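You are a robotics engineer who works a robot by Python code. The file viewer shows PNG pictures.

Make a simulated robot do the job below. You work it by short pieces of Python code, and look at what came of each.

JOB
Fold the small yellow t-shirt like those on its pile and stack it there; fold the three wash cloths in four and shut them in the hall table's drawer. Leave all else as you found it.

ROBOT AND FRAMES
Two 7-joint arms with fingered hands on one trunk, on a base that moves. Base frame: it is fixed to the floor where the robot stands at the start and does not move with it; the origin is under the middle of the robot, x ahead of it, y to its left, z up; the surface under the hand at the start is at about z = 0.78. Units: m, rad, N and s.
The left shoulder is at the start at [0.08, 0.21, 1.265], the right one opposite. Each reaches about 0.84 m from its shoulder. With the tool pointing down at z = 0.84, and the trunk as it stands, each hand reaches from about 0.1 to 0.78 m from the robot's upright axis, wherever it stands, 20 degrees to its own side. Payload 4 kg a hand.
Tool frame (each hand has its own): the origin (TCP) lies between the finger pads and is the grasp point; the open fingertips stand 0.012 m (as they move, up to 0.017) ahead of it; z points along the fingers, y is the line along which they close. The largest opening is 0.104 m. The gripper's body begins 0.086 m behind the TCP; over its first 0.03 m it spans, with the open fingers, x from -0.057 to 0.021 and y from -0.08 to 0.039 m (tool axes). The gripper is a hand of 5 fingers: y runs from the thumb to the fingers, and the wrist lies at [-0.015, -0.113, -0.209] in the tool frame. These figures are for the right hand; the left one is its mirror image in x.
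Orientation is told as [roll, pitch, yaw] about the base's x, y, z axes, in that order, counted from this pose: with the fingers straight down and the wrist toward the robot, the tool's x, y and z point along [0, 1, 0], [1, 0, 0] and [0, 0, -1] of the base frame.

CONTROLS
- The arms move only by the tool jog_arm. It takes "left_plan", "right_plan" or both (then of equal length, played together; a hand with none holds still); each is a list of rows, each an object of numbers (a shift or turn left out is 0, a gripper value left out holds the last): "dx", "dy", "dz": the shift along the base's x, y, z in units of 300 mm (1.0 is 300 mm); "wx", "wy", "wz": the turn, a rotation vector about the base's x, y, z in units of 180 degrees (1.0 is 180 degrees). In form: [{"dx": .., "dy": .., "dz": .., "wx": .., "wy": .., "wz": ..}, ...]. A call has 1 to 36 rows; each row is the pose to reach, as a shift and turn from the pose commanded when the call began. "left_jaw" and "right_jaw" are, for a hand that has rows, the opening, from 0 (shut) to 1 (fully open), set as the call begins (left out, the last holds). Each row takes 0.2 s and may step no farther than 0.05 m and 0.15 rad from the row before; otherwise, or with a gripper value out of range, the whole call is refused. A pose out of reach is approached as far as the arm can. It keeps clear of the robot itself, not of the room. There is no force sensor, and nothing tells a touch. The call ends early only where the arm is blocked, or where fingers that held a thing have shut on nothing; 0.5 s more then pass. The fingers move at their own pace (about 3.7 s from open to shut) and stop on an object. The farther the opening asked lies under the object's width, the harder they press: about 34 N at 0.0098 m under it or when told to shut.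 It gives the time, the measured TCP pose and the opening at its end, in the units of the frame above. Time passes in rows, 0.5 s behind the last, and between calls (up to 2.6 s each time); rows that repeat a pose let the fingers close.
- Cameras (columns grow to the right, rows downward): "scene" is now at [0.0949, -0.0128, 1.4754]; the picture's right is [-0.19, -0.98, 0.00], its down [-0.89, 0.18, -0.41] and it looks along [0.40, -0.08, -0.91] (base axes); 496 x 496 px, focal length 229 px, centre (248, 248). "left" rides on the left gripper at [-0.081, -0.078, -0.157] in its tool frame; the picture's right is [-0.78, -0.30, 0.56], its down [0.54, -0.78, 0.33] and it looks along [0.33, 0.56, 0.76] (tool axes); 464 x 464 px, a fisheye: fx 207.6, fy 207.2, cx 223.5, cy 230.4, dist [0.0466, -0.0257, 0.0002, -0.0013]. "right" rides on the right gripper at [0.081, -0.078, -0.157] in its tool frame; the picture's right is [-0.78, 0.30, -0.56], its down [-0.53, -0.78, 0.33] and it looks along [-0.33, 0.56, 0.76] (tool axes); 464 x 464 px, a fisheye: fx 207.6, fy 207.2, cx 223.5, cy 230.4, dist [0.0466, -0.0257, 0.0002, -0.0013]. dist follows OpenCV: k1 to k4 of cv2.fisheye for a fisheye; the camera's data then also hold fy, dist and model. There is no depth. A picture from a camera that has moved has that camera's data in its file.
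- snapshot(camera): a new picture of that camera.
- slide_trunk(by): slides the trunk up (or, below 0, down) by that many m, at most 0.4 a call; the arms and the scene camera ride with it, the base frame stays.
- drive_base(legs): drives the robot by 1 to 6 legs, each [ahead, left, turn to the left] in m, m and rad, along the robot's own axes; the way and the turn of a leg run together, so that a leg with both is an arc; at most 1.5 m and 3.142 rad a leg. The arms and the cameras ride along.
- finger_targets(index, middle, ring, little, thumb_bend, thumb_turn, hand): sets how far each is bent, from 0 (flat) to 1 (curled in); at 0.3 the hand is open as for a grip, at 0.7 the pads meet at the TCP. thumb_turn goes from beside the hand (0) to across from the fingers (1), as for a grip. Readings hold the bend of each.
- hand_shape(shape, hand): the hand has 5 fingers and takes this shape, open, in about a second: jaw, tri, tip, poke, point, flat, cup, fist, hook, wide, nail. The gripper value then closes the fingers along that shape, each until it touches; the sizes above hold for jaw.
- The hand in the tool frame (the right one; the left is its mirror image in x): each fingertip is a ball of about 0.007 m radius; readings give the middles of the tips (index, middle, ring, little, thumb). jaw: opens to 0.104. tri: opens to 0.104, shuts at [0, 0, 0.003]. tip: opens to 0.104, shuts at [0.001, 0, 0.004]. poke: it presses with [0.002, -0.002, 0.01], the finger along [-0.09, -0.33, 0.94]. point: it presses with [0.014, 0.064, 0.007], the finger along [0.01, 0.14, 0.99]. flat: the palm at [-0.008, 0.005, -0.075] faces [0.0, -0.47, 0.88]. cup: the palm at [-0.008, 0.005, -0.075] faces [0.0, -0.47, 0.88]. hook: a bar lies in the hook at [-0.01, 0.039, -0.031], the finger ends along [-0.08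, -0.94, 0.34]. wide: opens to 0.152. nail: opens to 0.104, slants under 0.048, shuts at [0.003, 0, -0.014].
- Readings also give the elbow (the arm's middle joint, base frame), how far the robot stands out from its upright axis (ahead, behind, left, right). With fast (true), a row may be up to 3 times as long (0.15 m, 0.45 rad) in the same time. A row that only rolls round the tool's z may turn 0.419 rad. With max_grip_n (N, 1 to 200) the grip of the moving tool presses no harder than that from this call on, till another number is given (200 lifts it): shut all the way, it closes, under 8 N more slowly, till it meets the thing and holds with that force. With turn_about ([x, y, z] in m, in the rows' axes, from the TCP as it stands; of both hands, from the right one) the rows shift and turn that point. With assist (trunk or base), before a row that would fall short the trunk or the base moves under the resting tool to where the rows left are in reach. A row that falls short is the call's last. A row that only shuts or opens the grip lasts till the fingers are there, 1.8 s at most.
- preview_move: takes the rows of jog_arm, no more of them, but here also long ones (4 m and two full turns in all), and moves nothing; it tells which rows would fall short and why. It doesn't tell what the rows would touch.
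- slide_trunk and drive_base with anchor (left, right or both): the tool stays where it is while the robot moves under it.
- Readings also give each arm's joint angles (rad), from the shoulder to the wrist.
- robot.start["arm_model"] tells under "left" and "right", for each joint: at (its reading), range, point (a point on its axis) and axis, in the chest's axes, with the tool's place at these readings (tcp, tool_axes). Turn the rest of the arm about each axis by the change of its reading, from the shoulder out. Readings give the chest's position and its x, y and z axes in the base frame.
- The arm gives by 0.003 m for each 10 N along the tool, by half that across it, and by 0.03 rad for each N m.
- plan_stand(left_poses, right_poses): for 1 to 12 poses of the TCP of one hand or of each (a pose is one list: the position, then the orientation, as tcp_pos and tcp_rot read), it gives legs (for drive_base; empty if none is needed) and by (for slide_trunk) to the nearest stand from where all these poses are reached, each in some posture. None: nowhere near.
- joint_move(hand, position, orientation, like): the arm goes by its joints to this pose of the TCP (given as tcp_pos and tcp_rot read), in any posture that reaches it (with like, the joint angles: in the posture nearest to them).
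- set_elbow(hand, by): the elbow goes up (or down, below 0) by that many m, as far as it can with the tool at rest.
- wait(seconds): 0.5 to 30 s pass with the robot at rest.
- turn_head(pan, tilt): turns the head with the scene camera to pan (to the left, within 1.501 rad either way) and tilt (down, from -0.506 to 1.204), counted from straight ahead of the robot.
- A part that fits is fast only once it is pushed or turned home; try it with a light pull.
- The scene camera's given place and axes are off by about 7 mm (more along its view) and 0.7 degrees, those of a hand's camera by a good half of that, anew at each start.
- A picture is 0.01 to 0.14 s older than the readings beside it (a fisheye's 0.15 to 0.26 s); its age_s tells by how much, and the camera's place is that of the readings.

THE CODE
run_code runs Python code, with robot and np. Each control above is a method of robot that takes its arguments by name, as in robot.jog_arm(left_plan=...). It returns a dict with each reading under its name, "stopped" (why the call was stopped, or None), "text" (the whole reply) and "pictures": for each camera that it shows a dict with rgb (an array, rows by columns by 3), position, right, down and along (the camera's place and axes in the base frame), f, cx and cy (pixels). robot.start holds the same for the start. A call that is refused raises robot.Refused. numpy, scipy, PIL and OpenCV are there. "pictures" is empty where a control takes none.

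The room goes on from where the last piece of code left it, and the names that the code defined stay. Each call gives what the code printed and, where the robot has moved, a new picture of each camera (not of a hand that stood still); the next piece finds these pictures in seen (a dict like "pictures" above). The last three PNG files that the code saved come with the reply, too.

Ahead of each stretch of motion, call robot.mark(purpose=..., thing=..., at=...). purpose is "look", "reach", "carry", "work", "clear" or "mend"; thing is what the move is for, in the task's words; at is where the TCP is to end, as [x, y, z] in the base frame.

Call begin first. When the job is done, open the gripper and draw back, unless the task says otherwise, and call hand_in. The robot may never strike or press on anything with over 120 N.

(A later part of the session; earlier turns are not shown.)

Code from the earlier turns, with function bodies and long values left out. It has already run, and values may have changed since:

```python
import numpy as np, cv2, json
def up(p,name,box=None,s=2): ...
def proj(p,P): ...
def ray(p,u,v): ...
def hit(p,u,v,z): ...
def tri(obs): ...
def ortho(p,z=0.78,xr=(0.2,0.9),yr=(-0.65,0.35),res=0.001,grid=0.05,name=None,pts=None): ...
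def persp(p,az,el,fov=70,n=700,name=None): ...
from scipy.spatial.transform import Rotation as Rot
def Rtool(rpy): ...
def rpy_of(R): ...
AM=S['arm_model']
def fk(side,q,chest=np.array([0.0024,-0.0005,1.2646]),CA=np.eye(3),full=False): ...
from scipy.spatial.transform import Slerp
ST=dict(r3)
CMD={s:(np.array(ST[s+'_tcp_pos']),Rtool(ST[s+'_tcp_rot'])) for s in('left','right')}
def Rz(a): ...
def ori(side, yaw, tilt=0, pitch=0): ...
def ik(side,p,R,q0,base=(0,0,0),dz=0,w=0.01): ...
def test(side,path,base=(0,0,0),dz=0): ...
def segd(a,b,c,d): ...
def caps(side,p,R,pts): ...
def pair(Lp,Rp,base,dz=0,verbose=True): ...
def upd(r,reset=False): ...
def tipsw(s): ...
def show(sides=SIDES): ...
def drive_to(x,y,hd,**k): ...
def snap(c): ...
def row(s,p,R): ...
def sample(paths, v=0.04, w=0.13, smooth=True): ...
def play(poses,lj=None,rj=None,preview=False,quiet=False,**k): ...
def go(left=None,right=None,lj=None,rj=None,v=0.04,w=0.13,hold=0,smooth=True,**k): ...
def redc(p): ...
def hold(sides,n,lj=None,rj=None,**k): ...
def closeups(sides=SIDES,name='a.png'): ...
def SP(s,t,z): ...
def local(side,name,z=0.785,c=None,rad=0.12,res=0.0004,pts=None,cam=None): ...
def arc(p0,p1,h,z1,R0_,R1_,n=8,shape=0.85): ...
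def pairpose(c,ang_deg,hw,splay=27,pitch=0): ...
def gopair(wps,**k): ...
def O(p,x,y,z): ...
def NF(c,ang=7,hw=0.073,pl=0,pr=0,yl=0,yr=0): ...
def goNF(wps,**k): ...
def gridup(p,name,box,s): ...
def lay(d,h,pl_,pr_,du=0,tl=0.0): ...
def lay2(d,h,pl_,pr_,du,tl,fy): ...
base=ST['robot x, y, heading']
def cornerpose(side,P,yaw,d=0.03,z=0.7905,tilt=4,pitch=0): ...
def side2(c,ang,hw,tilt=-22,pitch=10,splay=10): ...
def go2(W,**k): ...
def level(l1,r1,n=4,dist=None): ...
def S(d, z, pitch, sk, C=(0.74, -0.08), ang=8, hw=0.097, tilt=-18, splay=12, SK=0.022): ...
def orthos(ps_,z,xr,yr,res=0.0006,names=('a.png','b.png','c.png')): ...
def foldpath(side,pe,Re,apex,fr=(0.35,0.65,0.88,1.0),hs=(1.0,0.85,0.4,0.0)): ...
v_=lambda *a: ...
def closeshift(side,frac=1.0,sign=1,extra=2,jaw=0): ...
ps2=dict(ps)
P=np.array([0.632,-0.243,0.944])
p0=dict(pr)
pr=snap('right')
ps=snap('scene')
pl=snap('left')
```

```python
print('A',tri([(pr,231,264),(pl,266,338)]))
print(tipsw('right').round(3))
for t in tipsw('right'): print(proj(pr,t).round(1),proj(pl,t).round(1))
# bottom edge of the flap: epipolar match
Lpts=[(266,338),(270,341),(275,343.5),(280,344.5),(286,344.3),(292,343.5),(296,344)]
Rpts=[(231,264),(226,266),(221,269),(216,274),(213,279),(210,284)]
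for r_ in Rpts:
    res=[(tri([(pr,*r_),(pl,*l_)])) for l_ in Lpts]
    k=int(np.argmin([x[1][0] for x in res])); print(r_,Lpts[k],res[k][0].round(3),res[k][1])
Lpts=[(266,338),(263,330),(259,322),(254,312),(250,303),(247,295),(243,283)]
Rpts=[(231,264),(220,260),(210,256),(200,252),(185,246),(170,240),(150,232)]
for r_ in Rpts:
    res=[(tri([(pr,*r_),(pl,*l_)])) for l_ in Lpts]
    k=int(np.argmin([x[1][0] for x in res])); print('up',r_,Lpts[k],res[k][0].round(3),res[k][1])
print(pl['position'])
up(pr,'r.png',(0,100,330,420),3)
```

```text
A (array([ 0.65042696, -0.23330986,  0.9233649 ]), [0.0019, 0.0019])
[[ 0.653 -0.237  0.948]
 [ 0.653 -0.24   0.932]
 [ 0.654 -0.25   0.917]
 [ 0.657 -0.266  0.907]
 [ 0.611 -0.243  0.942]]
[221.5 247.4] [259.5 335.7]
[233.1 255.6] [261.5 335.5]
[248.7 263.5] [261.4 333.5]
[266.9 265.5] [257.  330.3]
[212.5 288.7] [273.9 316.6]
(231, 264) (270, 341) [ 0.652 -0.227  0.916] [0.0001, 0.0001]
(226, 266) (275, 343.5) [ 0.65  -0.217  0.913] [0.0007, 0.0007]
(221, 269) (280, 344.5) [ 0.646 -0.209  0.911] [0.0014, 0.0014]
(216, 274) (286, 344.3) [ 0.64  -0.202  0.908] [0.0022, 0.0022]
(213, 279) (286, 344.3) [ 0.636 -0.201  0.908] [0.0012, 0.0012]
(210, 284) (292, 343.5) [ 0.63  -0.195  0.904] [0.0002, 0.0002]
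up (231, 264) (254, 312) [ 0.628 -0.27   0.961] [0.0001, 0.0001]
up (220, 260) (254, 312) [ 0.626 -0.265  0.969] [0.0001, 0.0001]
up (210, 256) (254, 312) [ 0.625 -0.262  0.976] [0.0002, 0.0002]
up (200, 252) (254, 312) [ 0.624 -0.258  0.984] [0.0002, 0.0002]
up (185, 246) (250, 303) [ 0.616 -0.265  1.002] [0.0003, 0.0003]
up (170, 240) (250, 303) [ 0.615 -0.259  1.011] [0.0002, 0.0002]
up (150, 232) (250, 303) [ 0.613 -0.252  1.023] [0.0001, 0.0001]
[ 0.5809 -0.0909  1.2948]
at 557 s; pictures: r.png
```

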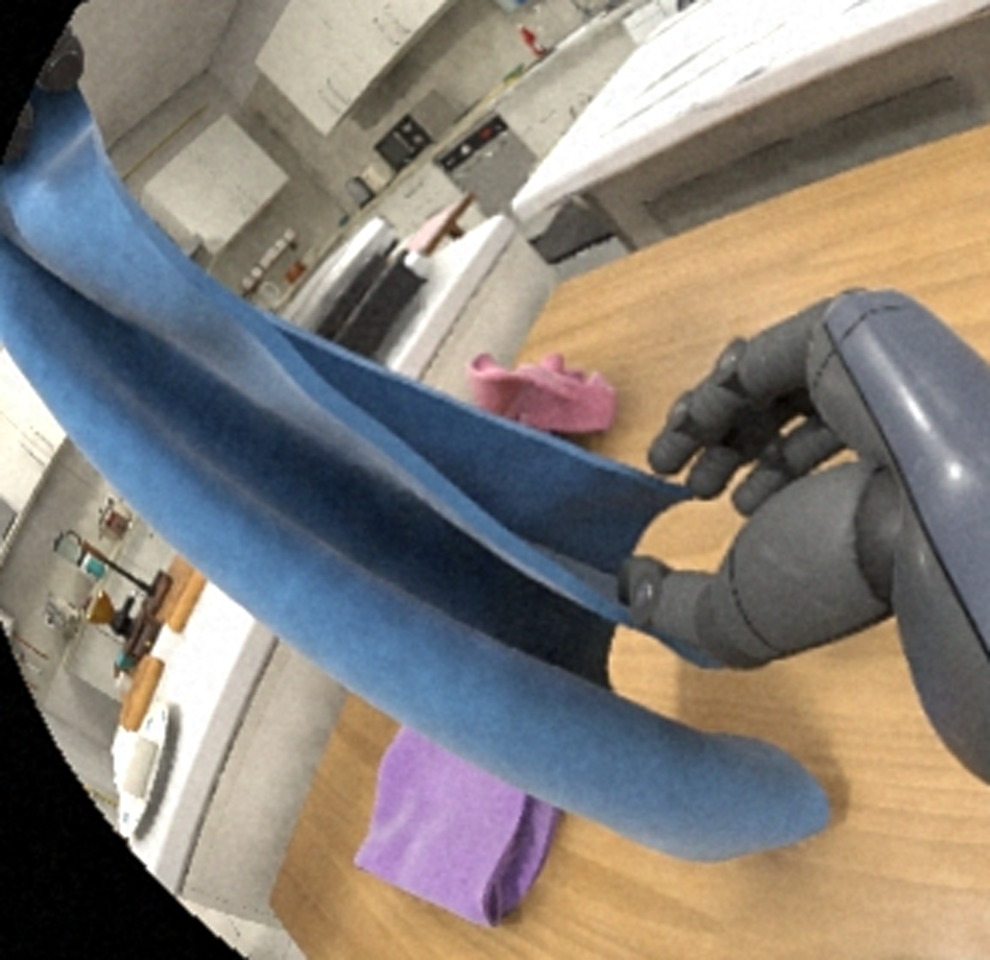

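```python
RR=ori('right',12,-72,0); P1=np.array([0.646,-0.243,0.941])
robot.mark(purpose='mend',thing='blue wash cloth, second corner',at=[0.64,-0.21,0.94])
go(right=[(P1,RR)],rj=0.3,v=0.02)
pr=snap('right'); pl=snap('left')
gridup(pr,'r.png',(150,220,270,330),7); gridup(pl,'l.png',(230,280,330,370),8)
```

```text
t 557.8 stopped None base [0.0994, -0.2032, 0.139] chest z 1.2643
  right [ 0.6479 -0.2443  0.9402] dev mm [ 1.9 -1.3 -0.8] rot dev [ 0.001 -0.003 -0.003] open 0.0288 tip bottom z [0.9376 0.9217 0.9059 0.8963 0.9325] elb [ 0.27 -0.48  0.98]
at 558 s; pictures: scene, right, r.png, l.png
```

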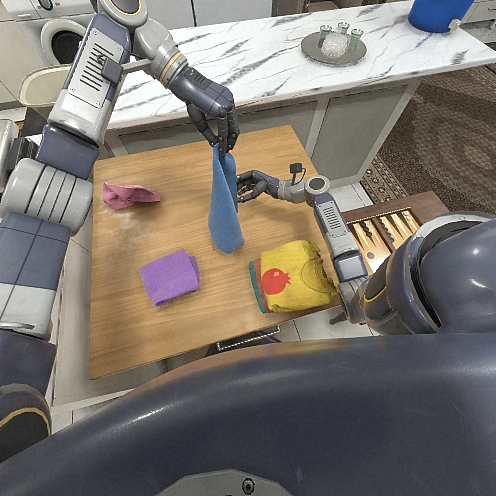

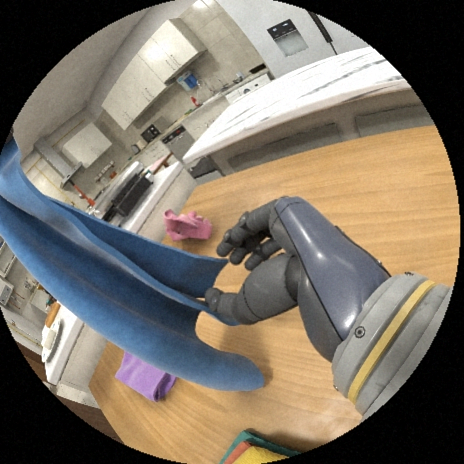

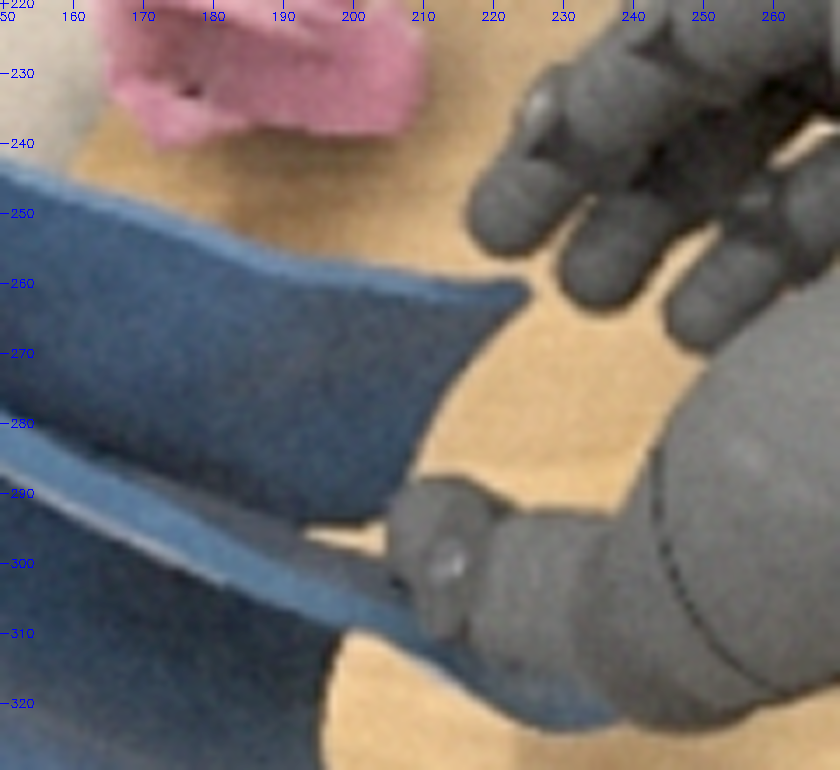

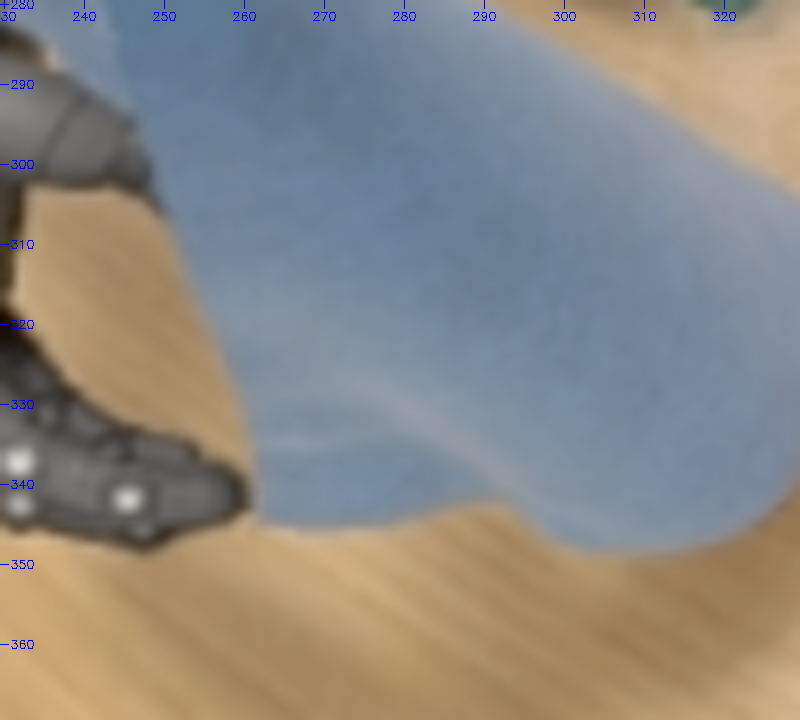

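```python
pr=snap('right'); pl=snap('left')
gridup(pr,'r.png',(150,220,270,330),7); gridup(pl,'l.png',(230,280,330,370),8)
print('A',tri([(pr,225,261),(pl,262,344.5)]))
print(tipsw('right').round(3))
def dens(pts,n=20):
    pts=np.array(pts,float); return np.vstack([np.linspace(a,b,n) for a,b in zip(pts[:-1],pts[1:])])
def match(pa,A,pb,B):
    B=dens(B)
    for r_ in A:
        res=[(tri([(pa,*r_),(pb,*l_)])) for l_ in B]
        k=int(np.argmin([x[1][0] for x in res])); print(r_,B[k].round(1),res[k][0].round(3),res[k][1])
match(pr,[(225,262),(220,266),(215,273),(211,280),(208,287),(204,293)],pl,[(262,345),(270,345.5),(278,345),(285,343),(292,342),(298,341)])
```

```text
A (array([ 0.66287448, -0.22866975,  0.92789767]), [0.0023, 0.0023])
[[ 0.668 -0.234  0.945]
 [ 0.671 -0.239  0.929]
 [ 0.672 -0.248  0.913]
 [ 0.677 -0.263  0.903]
 [ 0.625 -0.246  0.939]]
(225, 262) [266.2 345.3] [ 0.662 -0.224  0.923] [0.0001, 0.0001]
(220, 266) [270.4 345.5] [ 0.657 -0.218  0.921] [0.0001, 0.0001]
(215, 273) [276.7 345.1] [ 0.649 -0.211  0.917] [0.0001, 0.0001]
(211, 280) [282.1 343.8] [ 0.641 -0.206  0.913] [0.0001, 0.0001]
(208, 287) [287.6 342.6] [ 0.633 -0.202  0.907] [0.0001, 0.0001]
(204, 293) [292.9 341.8] [ 0.626 -0.196  0.903] [0.0001, 0.0001]
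at 559 s; pictures: r.png, l.png
```

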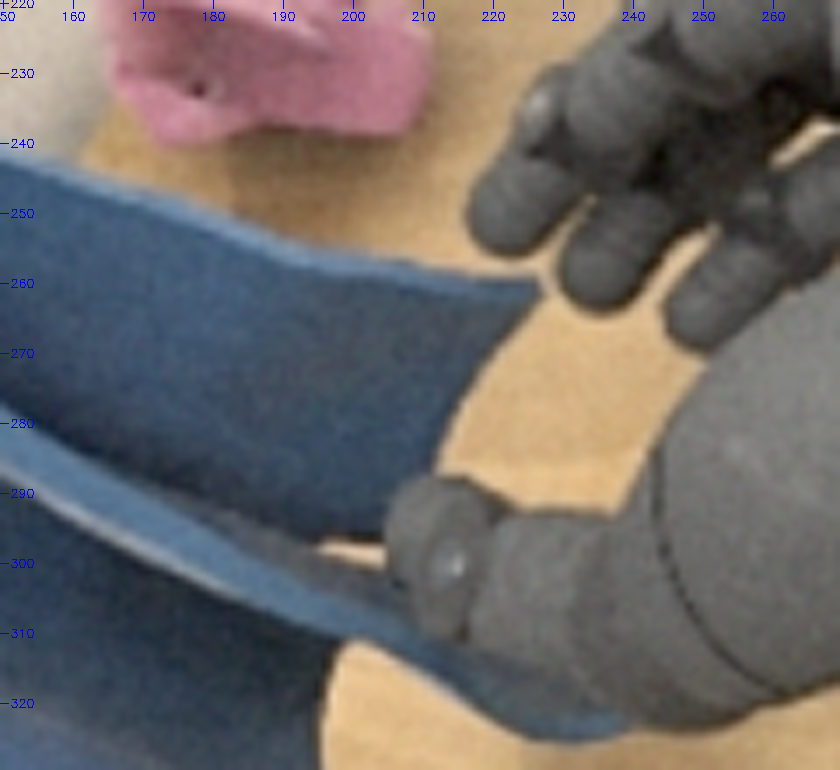

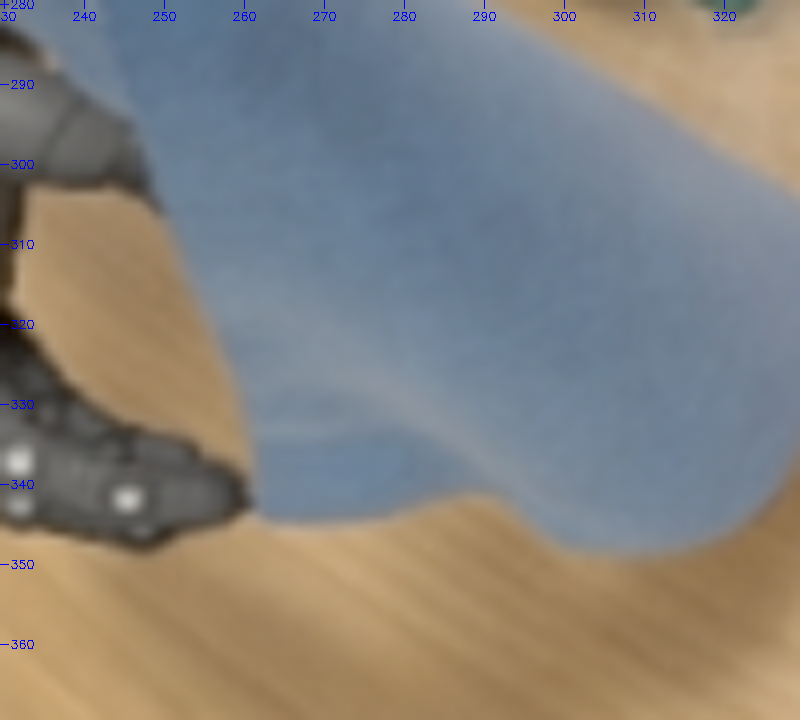

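```python
RR=ori('right',36,-72,0); W=[(np.array([0.661,-0.238,0.941]),ori('right',30,-72,0)),(np.array([0.654,-0.224,0.939]),RR),(np.array([0.641,-0.211,0.938]),RR)]
go(right=W,v=0.02,preview=True)
```

```text
5 rows: every row is in reach
right fingertips at the last pose, as now bent (base frame): [[0.656, -0.194, 0.943], [0.66, -0.198, 0.926], [0.665, -0.205, 0.911], [0.676, -0.217, 0.901], [0.621, -0.223, 0.937]]
at 559 s; pictures: scene
```

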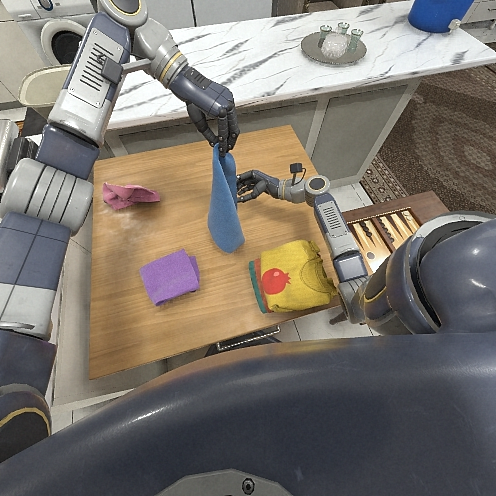

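```python
robot.mark(purpose='reach',thing='blue wash cloth, second corner',at=W[-1][0].tolist())
go(right=W,v=0.02)
pr=snap('right'); pl=snap('left')
gridup(pr,'r.png',(150,220,270,330),7); gridup(pl,'l.png',(230,280,330,370),8)
```

```text
t 560.8 stopped None base [0.0994, -0.2032, 0.139] chest z 1.2643
  right [ 0.6415 -0.2112  0.9384] dev mm [ 0.5 -0.2  0.4] rot dev [ 0.002 -0.001 -0.001] open 0.029 tip bottom z [0.936  0.9199 0.9041 0.8944 0.9307] elb [ 0.37 -0.49  1.03]
at 561 s; pictures: scene, right, r.png, l.png
```

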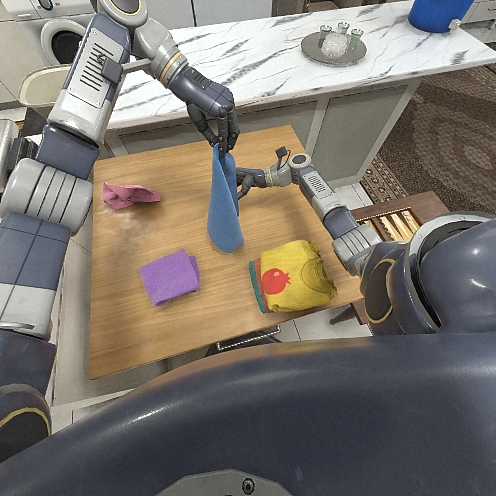

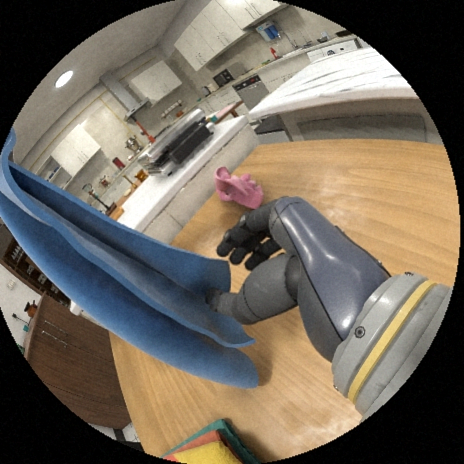

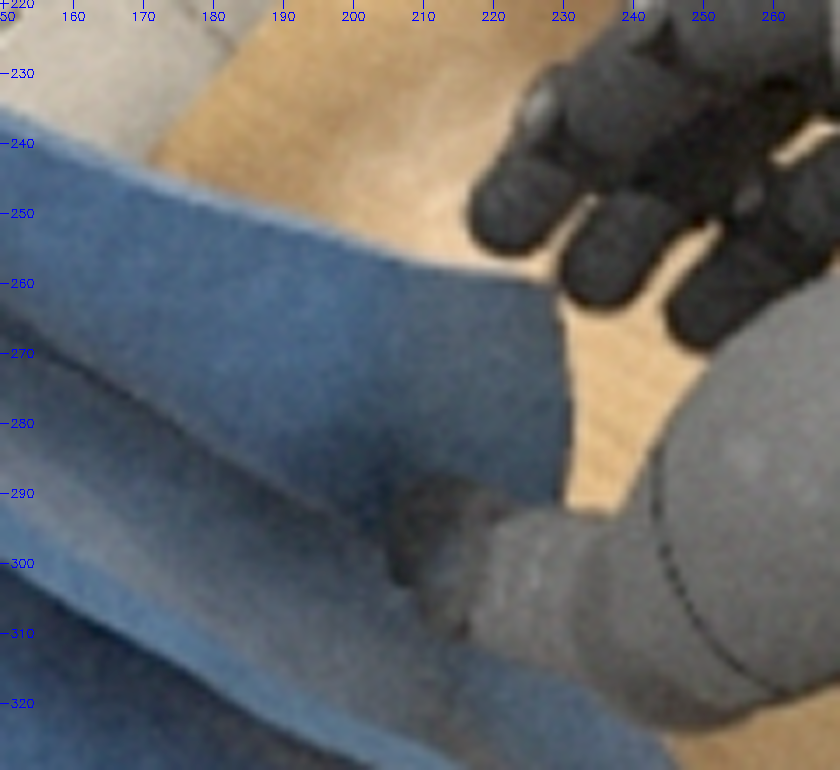

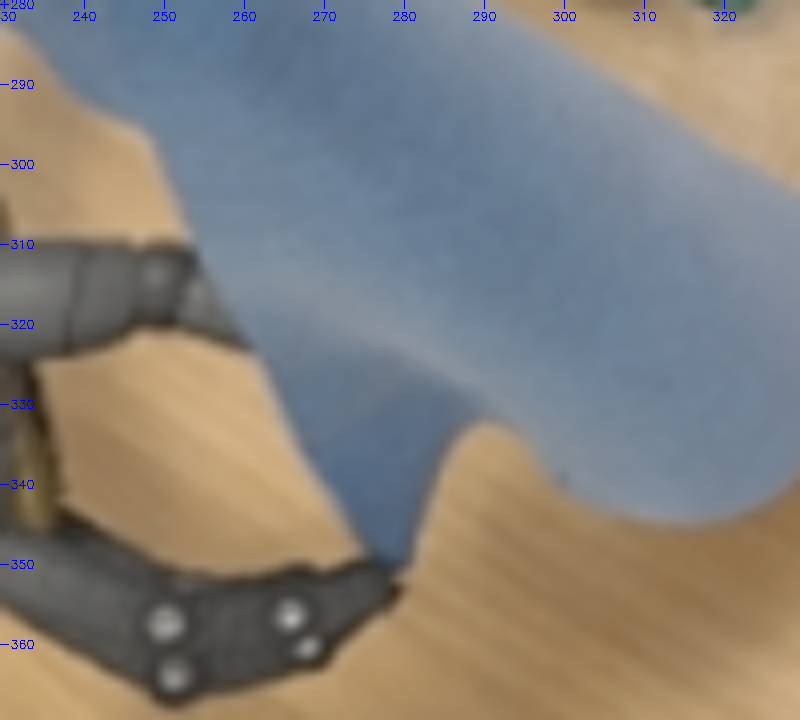

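```python
print('A',tri([(pr,229,260),(pl,279,351)]))
RR=ori('right',28,-72,0); th=np.array([0.623,-0.238,0.938]); ax=Rz(28)@np.array([1.,0,0])
P2=th+0.041*ax+np.array([0,0,0.001])
robot.mark(purpose='mend',thing='blue wash cloth, second corner',at=P2.tolist())
p0_,R0_=CMD['right']; SL=Slerp([0,1],Rot.from_matrix([R0_,RR]))
play({'right':[(p0_+(P2-p0_)*u,SL(u).as_matrix()) for u in np.linspace(0,1,7)[1:]]},None,0.66)
print(tipsw('right').round(3))
pr=snap('right'); pl=snap('left')
gridup(pr,'r.png',(150,200,280,340),6); gridup(pl,'l.png',(220,280,330,380),8)
```

```text
A (array([ 0.65199887, -0.19738795,  0.92612114]), [0.0001, 0.0001])
t 563.0 stopped None base [0.0994, -0.2032, 0.139] chest z 1.2642
  right [ 0.6603 -0.2193  0.9393] dev mm [ 1.1 -0.5  0.3] rot dev [-0.001 -0.001  0.001] open 0.0701 tip bottom z [0.9363 0.9204 0.9061 0.8959 0.9312] elb [ 0.36 -0.5   1.02]
[[ 0.694 -0.195  0.943]
 [ 0.697 -0.199  0.927]
 [ 0.702 -0.207  0.913]
 [ 0.708 -0.222  0.903]
 [ 0.621 -0.237  0.938]]
at 564 s; pictures: scene, right, r.png, l.png
```

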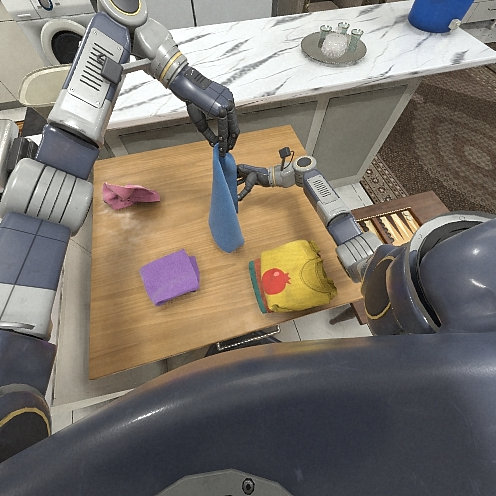

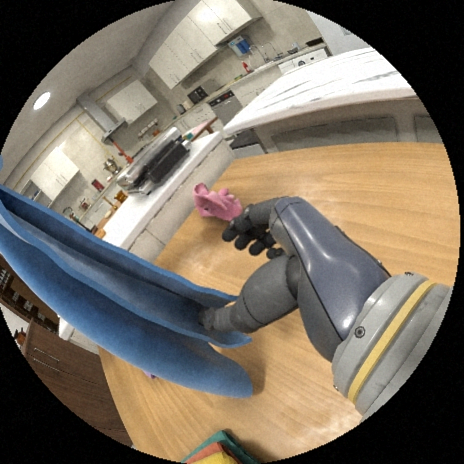

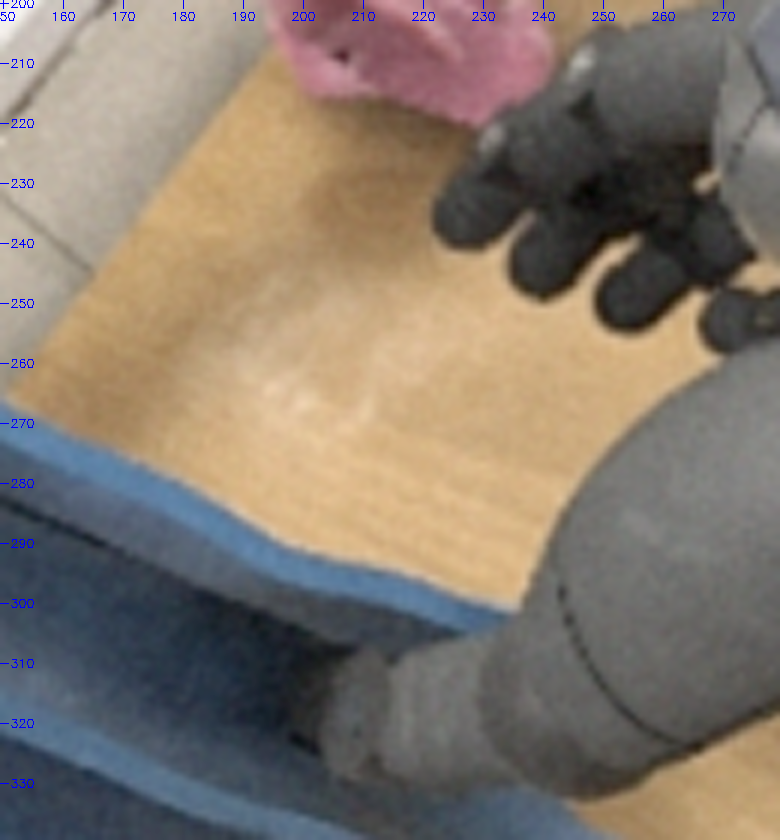

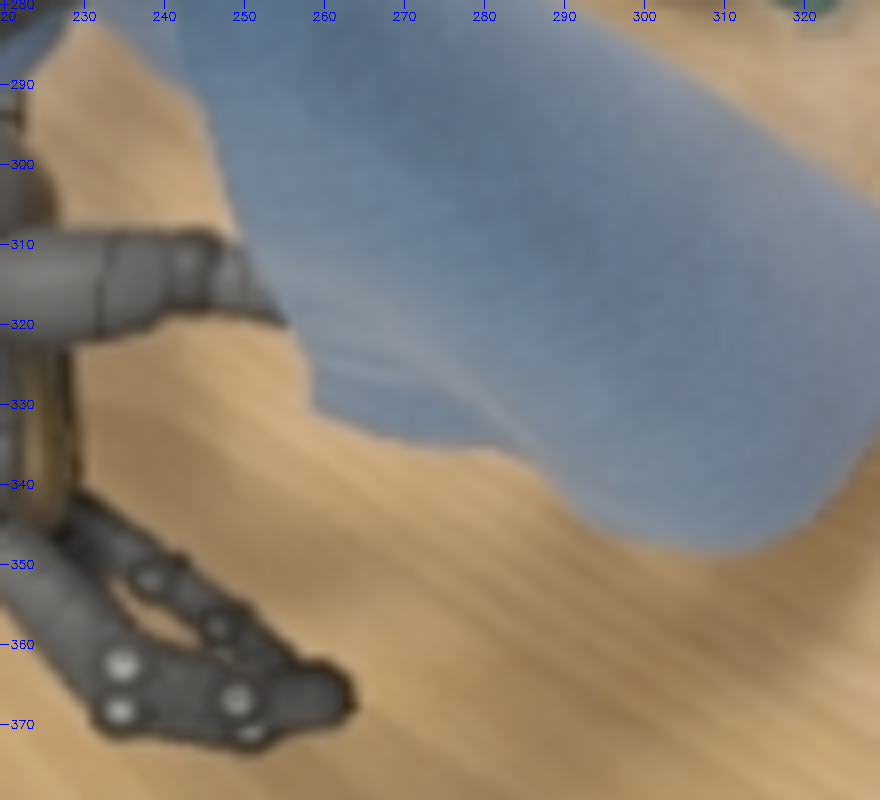

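```python
pr=snap('right'); pl=snap('left')
gridup(pr,'r.png',(150,240,280,360),6); gridup(pl,'l.png',(220,280,330,380),8)
for z in (0.918,0.925,0.932): 
    q=hit(pl,258.5,330.5,z); print(z,q.round(3),proj(pr,q).round(1))
for px,z in (((265,334),0.92),((272,335.5),0.916),((281,335.5),0.911)):
    q=hit(pl,*px,z); print(px,q.round(3),proj(pr,q).round(1))
print(proj(pl,tipsw('right')[4]))
```

```text
0.918 [ 0.653 -0.258  0.918] [254.9 302.6]
0.925 [ 0.652 -0.255  0.925] [247.7 299. ]
0.932 [ 0.651 -0.252  0.932] [240.2 295.3]
(265, 334) [ 0.649 -0.242  0.92 ] [239.4 297.3]
(272, 335.5) [ 0.642 -0.231  0.916] [230.3 298.9]
(281, 335.5) [ 0.632 -0.22   0.911] [219.7 303.7]
[273.35131367 322.84830583]
at 565 s; pictures: r.png, l.png
```

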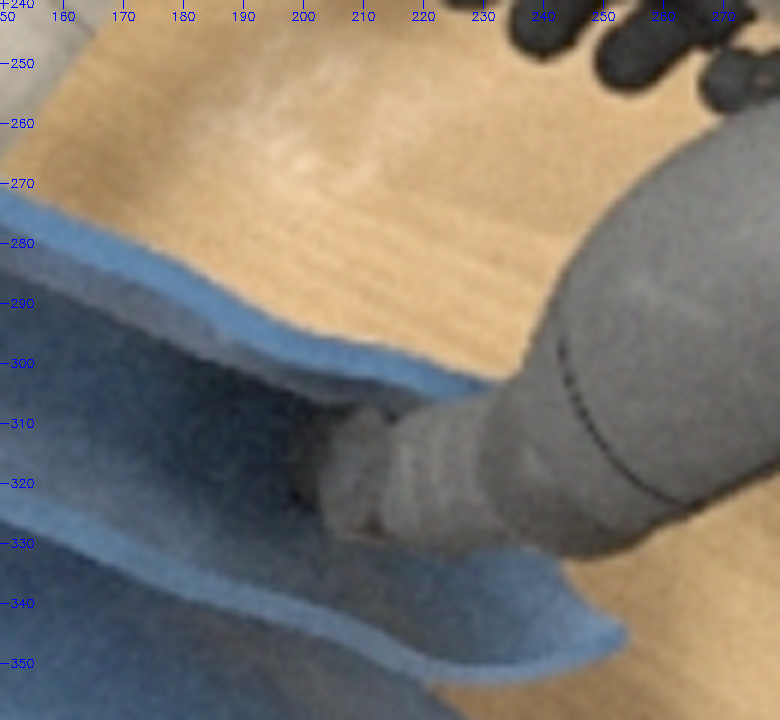

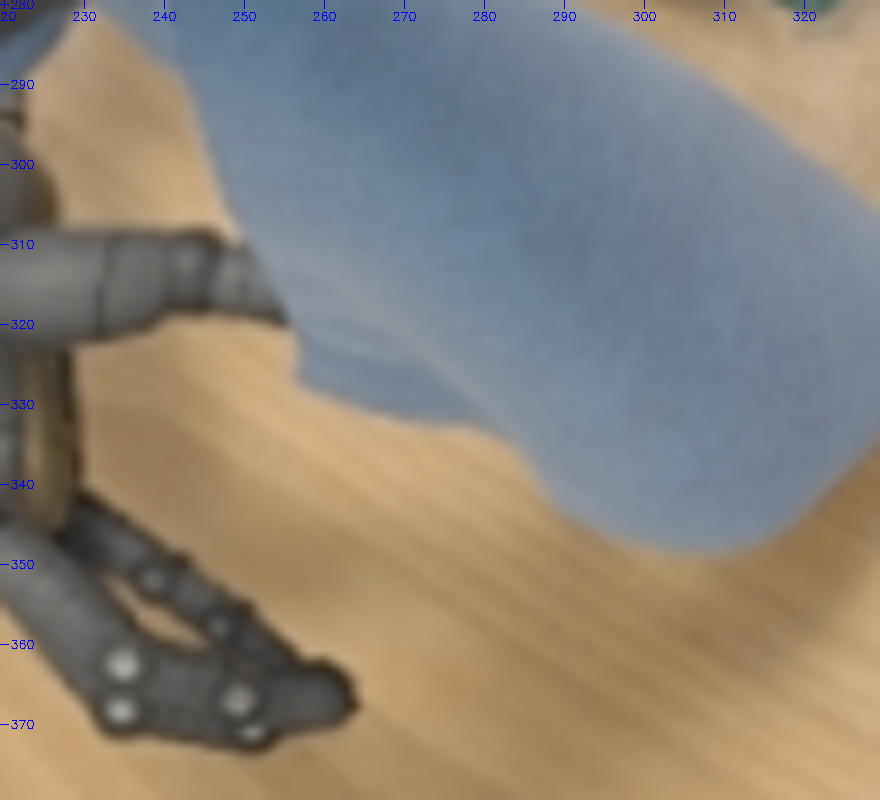

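```python
P3=np.array([0.630,-0.233,0.9395]); p0_,R0_=CMD['right']
robot.mark(purpose='reach',thing='blue wash cloth, second corner',at=P3.tolist())
play({'right':[(p0_+(P3-p0_)*u,R0_) for u in np.linspace(0,1,13)[1:]]+[(P3,R0_)]},None,0)
print(np.array(ST['right_fingertips']).round(4))
pr=snap('right'); pl=snap('left')
gridup(pr,'r.png',(150,220,280,340),6); gridup(pl,'l.png',(220,280,330,380),8)
```

```text
t 568.5 stopped None base [0.0994, -0.2032, 0.139] chest z 1.2642
  right [ 0.6309 -0.2339  0.9397] dev mm [ 0.9 -0.9  0.2] rot dev [0.    0.    0.001] open 0.0 tip bottom z [0.937  0.9209 0.9056 0.8965 0.9316] elb [ 0.32 -0.5   1.01]
[[ 0.006   0.0017  0.0046]
 [-0.0105  0.003   0.0059]
 [-0.0283 -0.0012  0.0005]
 [-0.0422  0.0023 -0.0127]
 [-0.0002 -0.0111  0.0031]]
at 569 s; pictures: scene, right, r.png, l.png
```

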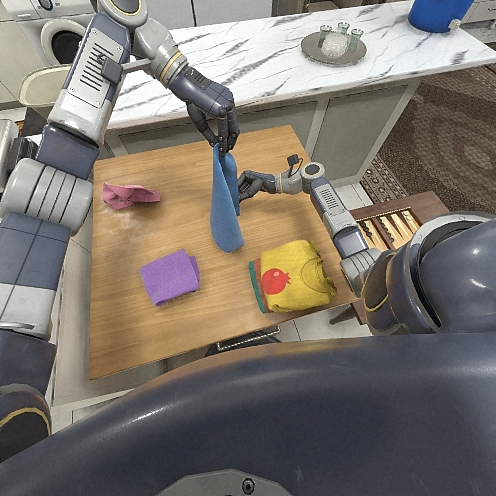

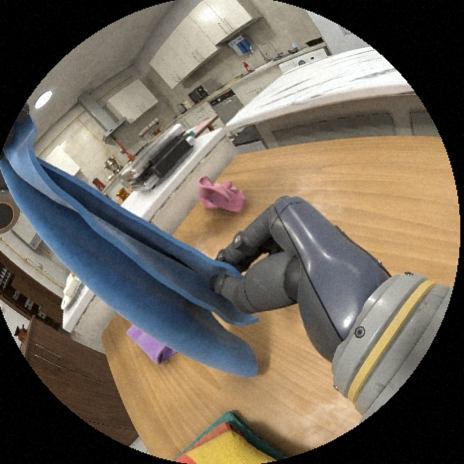

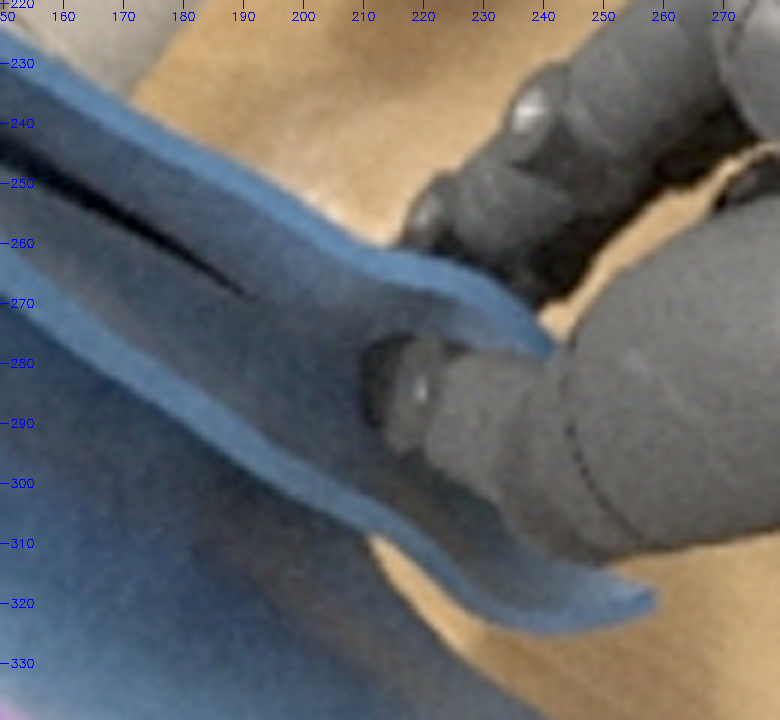

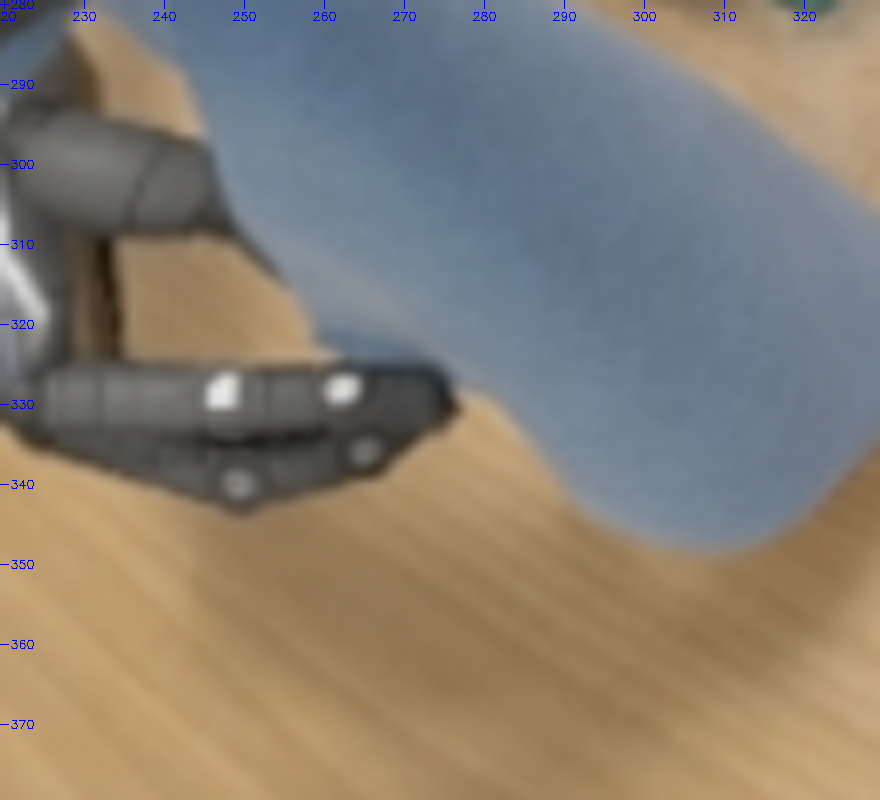

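```python
def avg(c,n=4):
    ps_=[snap(c) for _ in range(n)]; p=dict(ps_[-1]); p['rgb']=np.mean([q['rgb'].astype(float) for q in ps_],0).round().astype(np.uint8); return p
pr=avg('right'); pl=avg('left'); ps=avg('scene')
gridup(pr,'r.png',(0,90,170,290),5); gridup(pl,'l.png',(190,235,290,335),9); gridup(ps,'s.png',(200,125,260,215),11)
print(np.array(ST['right_fingertips']).round(4))
for t in tipsw('left'): print(t.round(3),proj(pr,t).round(1),proj(pl,t).round(1),proj(ps,t+np.array([.008,.008,0])).round(1))
```

```text
[[ 0.006   0.0017  0.0046]
 [-0.0105  0.003   0.0059]
 [-0.0283 -0.0012  0.0005]
 [-0.0422  0.0023 -0.0127]
 [-0.0002 -0.0111  0.0031]]
[ 0.583 -0.221  1.147] [ -1.  145.3] [232.6 263.2] [219.9 152.1]
[ 0.598 -0.229  1.145] [  8.6 127.7] [218.8 271.4] [223.2 147.3]
[ 0.615 -0.233  1.146] [ 23.  105.7] [204.9 282. ] [224.1 141.2]
[ 0.629 -0.241  1.159] [27.3 76.6] [184.3 283.3] [226.4 131. ]
[ 0.593 -0.219  1.148] [  7. 134.] [226.5 271.5] [218.4 148.5]
at 570 s; pictures: r.png, l.png, s.png
```

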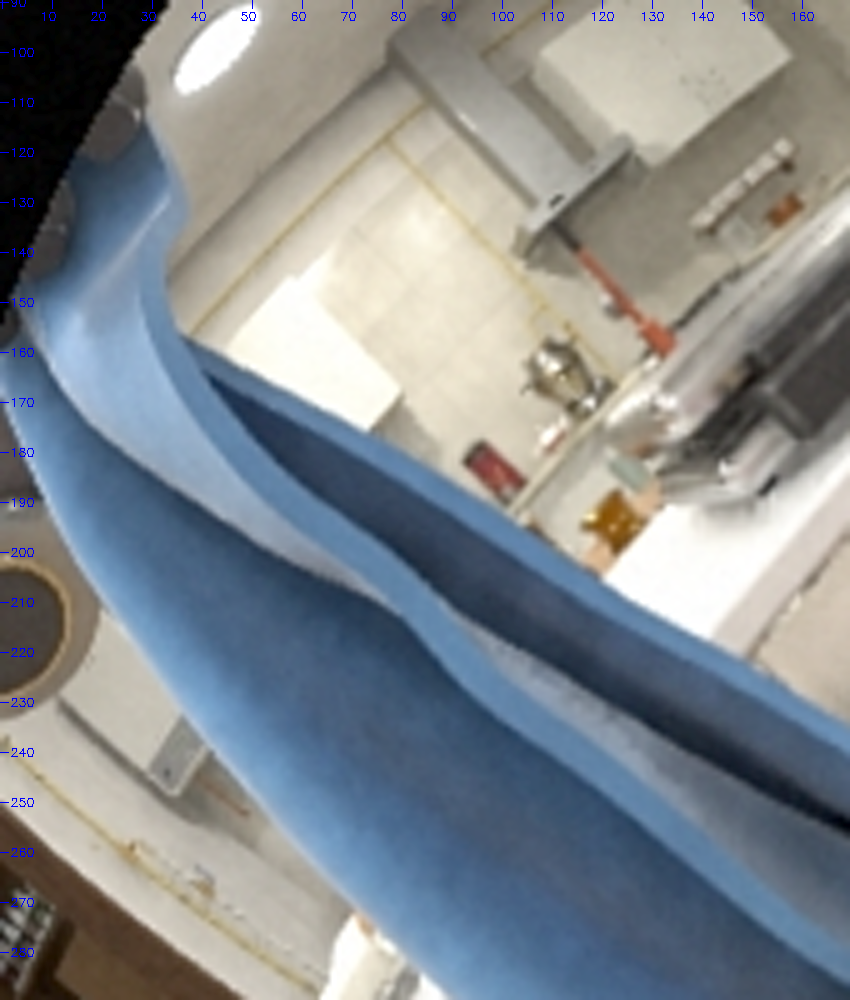

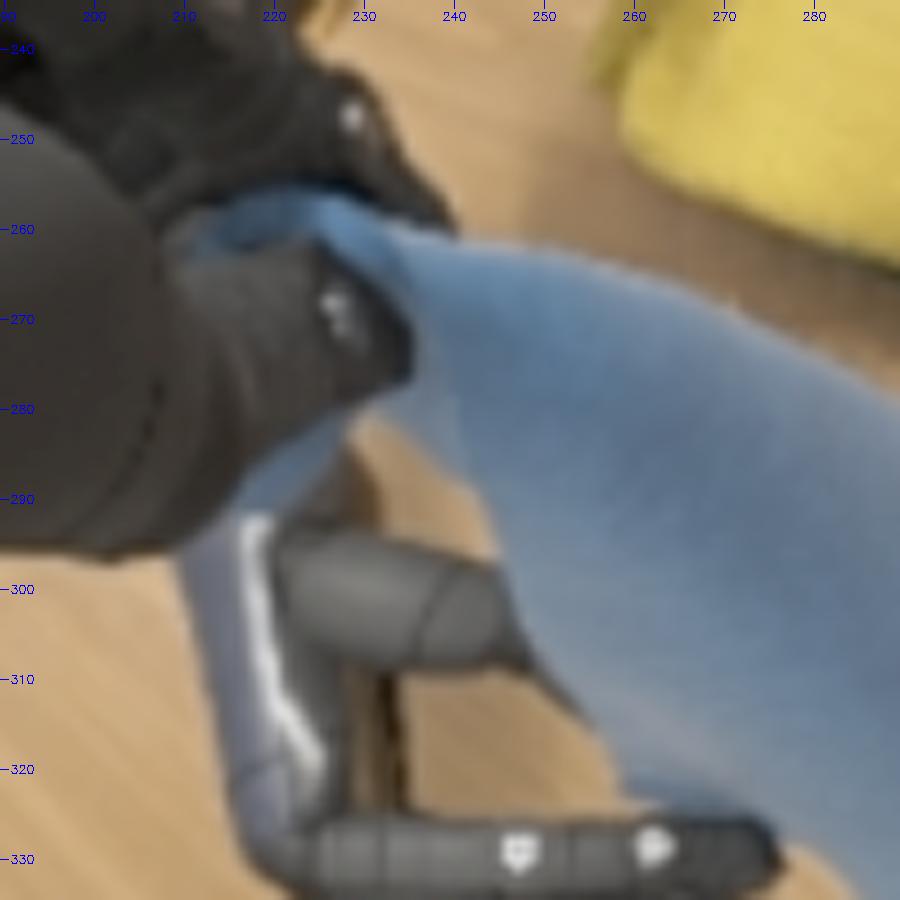

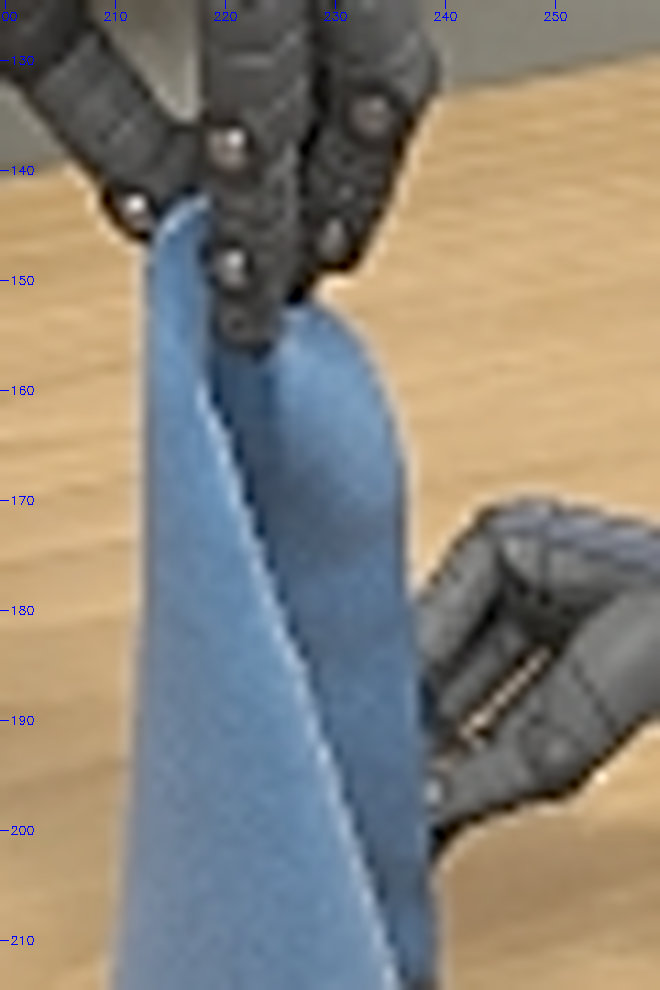

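```python
print(ST['trunk travel left (down, up)'], ST['left_joint angles'], ST['right_joint angles'])
for j in robot.start['arm_model']['right']['joints'] if 'joints' in robot.start['arm_model']['right'] else []: print(j)
RL0,RR0=CMD['left'][1],CMD['right'][1]
RL1,RR1=ori('left',-4,0,0),ori('right',20,0,0)
SLl=Slerp([0,1],Rot.from_matrix([RL0,RL1])); SLr=Slerp([0,1],Rot.from_matrix([RR0,RR1]))
q=(SLl(0).inv()*SLr(0)).as_quat(); a=np.array([-1,0,1,0])/2**.5
if q@a<0: q=-q
print('start',q.round(2))
for u in np.linspace(0,1,21):
    q2=(SLl(u).inv()*SLr(u)).as_quat(); q=q2 if q2@q>0 else -q2
print('end',q.round(2))
```

```text
[-0.639, 0.201] [-0.108, 1.447, -0.785, 0.688, 1.754, -1.868, -1.243] [0.761, 0.579, -0.845, 1.042, 1.766, -1.286, -0.237]
start [-0.55 -0.26  0.77 -0.17]
end [-0.    0.    0.21 -0.98]
at 570 s; pictures: none, as the robot has not moved
```

```python
print(np.array(AM['right']['range']).round(2)); print(np.array(AM['left']['range']).round(2)); print(base)
q0=np.array(ST['right_joint angles'])
for dz in (0,0.12):
  for Pp in ((0.56,-0.2,1.15),(0.62,-0.2,1.15)):
    for yaw in (60,80,100,120):
        s=''
        for tilt,pitch in ((15,-20),(30,-10),(30,-25),(45,-10),(45,-25)):
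            q=q0.copy(); Rt=ori('right',yaw,tilt,pitch); SL=Slerp([0,1],Rot.from_matrix([RR0,Rt]))
            for u in (0.33,0.66,1):
                q,e,a,pts=ik('right',CMD['right'][0]*(1-u)+np.array(Pp)*u,SL(u).as_matrix(),q,base,dz)
            s+=' | t%d p%d e%.3f a%.2f ez%.2f'%(tilt,pitch,e,a,pts[3][2])
        print(dz,Pp,yaw,s)
```

```text
[[-1.87  1.87]
 [-1.15  2.16]
 [-2.57  2.57]
 [ 0.03  2.57]
 [-2.86  2.86]
 [-2.01  2.01]
 [-3.    3.  ]]
[[-1.87  1.87]
 [-1.15  2.16]
 [-2.57  2.57]
 [ 0.03  2.57]
 [-2.86  2.86]
 [-2.01  2.01]
 [-3.    3.  ]]
[0.0995, -0.2031, 0.139]
0 (0.56, -0.2, 1.15) 60  | t15 p-20 e0.000 a0.00 ez1.26 | t30 p-10 e0.000 a0.00 ez1.24 | t30 p-25 e0.000 a0.00 ez1.28 | t45 p-10 e0.000 a0.00 ez1.24 | t45 p-25 e0.000 a0.00 ez1.28
0 (0.56, -0.2, 1.15) 80  | t15 p-20 e0.000 a0.00 ez1.25 | t30 p-10 e0.000 a0.00 ez1.22 | t30 p-25 e0.000 a0.00 ez1.27 | t45 p-10 e0.000 a0.00 ez1.21 | t45 p-25 e0.000 a0.00 ez1.26
0 (0.56, -0.2, 1.15) 100  | t15 p-20 e0.000 a0.00 ez1.24 | t30 p-10 e0.000 a0.00 ez1.20 | t30 p-25 e0.000 a0.00 ez1.25 | t45 p-10 e0.000 a0.00 ez1.17 | t45 p-25 e0.000 a0.00 ez1.23
0 (0.56, -0.2, 1.15) 120  | t15 p-20 e0.000 a0.00 ez1.23 | t30 p-10 e0.000 a0.00 ez1.18 | t30 p-25 e0.000 a0.00 ez1.22 | t45 p-10 e0.000 a0.00 ez1.14 | t45 p-25 e0.000 a0.00 ez1.19
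0 (0.62, -0.2, 1.15) 60  | t15 p-20 e0.000 a0.00 ez1.27 | t30 p-10 e0.000 a0.00 ez1.25 | t30 p-25 e0.000 a0.00 ez1.28 | t45 p-10 e0.000 a0.00 ez1.25 | t45 p-25 e0.000 a0.00 ez1.28
0 (0.62, -0.2, 1.15) 80  | t15 p-20 e0.000 a0.00 ez1.26 | t30 p-10 e0.000 a0.00 ez1.23 | t30 p-25 e0.000 a0.00 ez1.27 | t45 p-10 e0.000 a0.00 ez1.21 | t45 p-25 e0.000 a0.00 ez1.26
0 (0.62, -0.2, 1.15) 100  | t15 p-20 e0.000 a0.00 ez1.25 | t30 p-10 e0.000 a0.00 ez1.20 | t30 p-25 e0.000 a0.00 ez1.25 | t45 p-10 e0.000 a0.00 ez1.18 | t45 p-25 e0.000 a0.00 ez1.23
0 (0.62, -0.2, 1.15) 120  | t15 p-20 e0.000 a0.00 ez1.24 | t30 p-10 e0.000 a0.00 ez1.19 | t30 p-25 e0.000 a0.00 ez1.23 | t45 p-10 e0.000 a0.00 ez1.15 | t45 p-25 e0.000 a0.00 ez1.19
0.12 (0.56, -0.2, 1.15) 60  | t15 p-20 e0.000 a0.00 ez1.29 | t30 p-10 e0.000 a0.00 ez1.24 | t30 p-25 e0.000 a0.00 ez1.30 | t45 p-10 e0.000 a0.00 ez1.22 | t45 p-25 e0.000 a0.00 ez1.28
0.12 (0.56, -0.2, 1.15) 80  | t15 p-20 e0.000 a0.00 ez1.28 | t30 p-10 e0.000 a0.00 ez1.23 | t30 p-25 e0.000 a0.00 ez1.28 | t45 p-10 e0.000 a0.00 ez1.19 | t45 p-25 e0.000 a0.00 ez1.26
0.12 (0.56, -0.2, 1.15) 100  | t15 p-20 e0.000 a0.00 ez1.28 | t30 p-10 e0.000 a0.00 ez1.22 | t30 p-25 e0.000 a0.00 ez1.27 | t45 p-10 e0.000 a0.00 ez1.17 | t45 p-25 e0.000 a0.00 ez1.23
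0.12 (0.56, -0.2, 1.15) 120  | t15 p-20 e0.000 a0.00 ez1.27 | t30 p-10 e0.000 a0.00 ez1.21 | t30 p-25 e0.000 a0.00 ez1.25 | t45 p-10 e0.000 a0.00 ez1.17 | t45 p-25 e0.000 a0.00 ez1.20
0.12 (0.62, -0.2, 1.15) 60  | t15 p-20 e0.000 a0.00 ez1.31 | t30 p-10 e0.000 a0.00 ez1.26 | t30 p-25 e0.000 a0.00 ez1.31 | t45 p-10 e0.000 a0.00 ez1.24 | t45 p-25 e0.000 a0.00 ez1.30
0.12 (0.62, -0.2, 1.15) 80  | t15 p-20 e0.000 a0.00 ez1.30 | t30 p-10 e0.000 a0.00 ez1.25 | t30 p-25 e0.000 a0.00 ez1.30 | t45 p-10 e0.000 a0.00 ez1.21 | t45 p-25 e0.000 a0.00 ez1.27
0.12 (0.62, -0.2, 1.15) 100  | t15 p-20 e0.000 a0.00 ez1.29 | t30 p-10 e0.000 a0.00 ez1.24 | t30 p-25 e0.000 a0.00 ez1.28 | t45 p-10 e0.000 a0.00 ez1.20 | t45 p-25 e0.000 a0.00 ez1.24
0.12 (0.62, -0.2, 1.15) 120  | t15 p-20 e0.000 a0.00 ez1.29 | t30 p-10 e0.000 a0.00 ez1.23 | t30 p-25 e0.000 a0.00 ez1.27 | t45 p-10 e0.000 a0.00 ez1.19 | t45 p-25 e0.000 a0.00 ez1.22
at 570 s; pictures: none, as the robot has not moved
```

```python
RLh=CMD['left'][1]
W=[((v_(0.585,-0.11,1.16),RLh),(v_(0.635,-0.25,1.02),ori('right',50,-40,-5))),
   ((v_(0.58,-0.05,1.11),RLh),(v_(0.625,-0.24,1.12),ori('right',78,0,-12))),
   ((v_(0.575,-0.09,1.04),RLh),(v_(0.62,-0.22,1.18),ori('right',100,35,-20)))]
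pair([w[0] for w in W],[w[1] for w in W],base)
pp=sample({'left':[w[0] for w in W],'right':[w[1] for w in W]},0.035,0.13,True)
print([round(float(np.linalg.norm(a[0]-b[0])),3) for a,b in zip(pp['left'],pp['right'])])
go2(W,v=0.035,preview=True)
```

```text
gap 0.133 | l e0.000 a0.00 ext0.51 q6 -1.96 elb[0.44 0.13 1.21] | r e0.000 a0.00 ext0.52 q6 -1.50 elb[ 0.42 -0.53  1.12]
  gap 0.077 | l e0.000 a0.00 ext0.51 q6 -1.96 elb[0.42 0.18 1.19] | r e0.000 a0.00 ext0.47 q6 -1.62 elb[ 0.45 -0.52  1.22]
  gap 0.065 | l e0.000 a0.00 ext0.50 q6 -1.82 elb[0.41 0.16 1.15] | r e0.000 a0.00 ext0.37 q6 -1.48 elb[ 0.45 -0.54  1.24]
[0.209, 0.206, 0.205, 0.205, 0.205, 0.204, 0.201, 0.199, 0.197, 0.196, 0.196, 0.196, 0.195, 0.193, 0.192, 0.192, 0.193, 0.196]
18 rows: every row is in reach
left fingertips at the last pose, as now bent (base frame): [[0.568, -0.091, 1.037], [0.582, -0.1, 1.036], [0.6, -0.103, 1.037], [0.614, -0.111, 1.049], [0.578, -0.089, 1.037]]
right fingertips at the last pose, as now bent (base frame): [[0.618, -0.221, 1.173], [0.633, -0.217, 1.181], [0.643, -0.218, 1.196], [0.648, -0.21, 1.213], [0.622, -0.231, 1.18]]
at 570 s; pictures: scene
```

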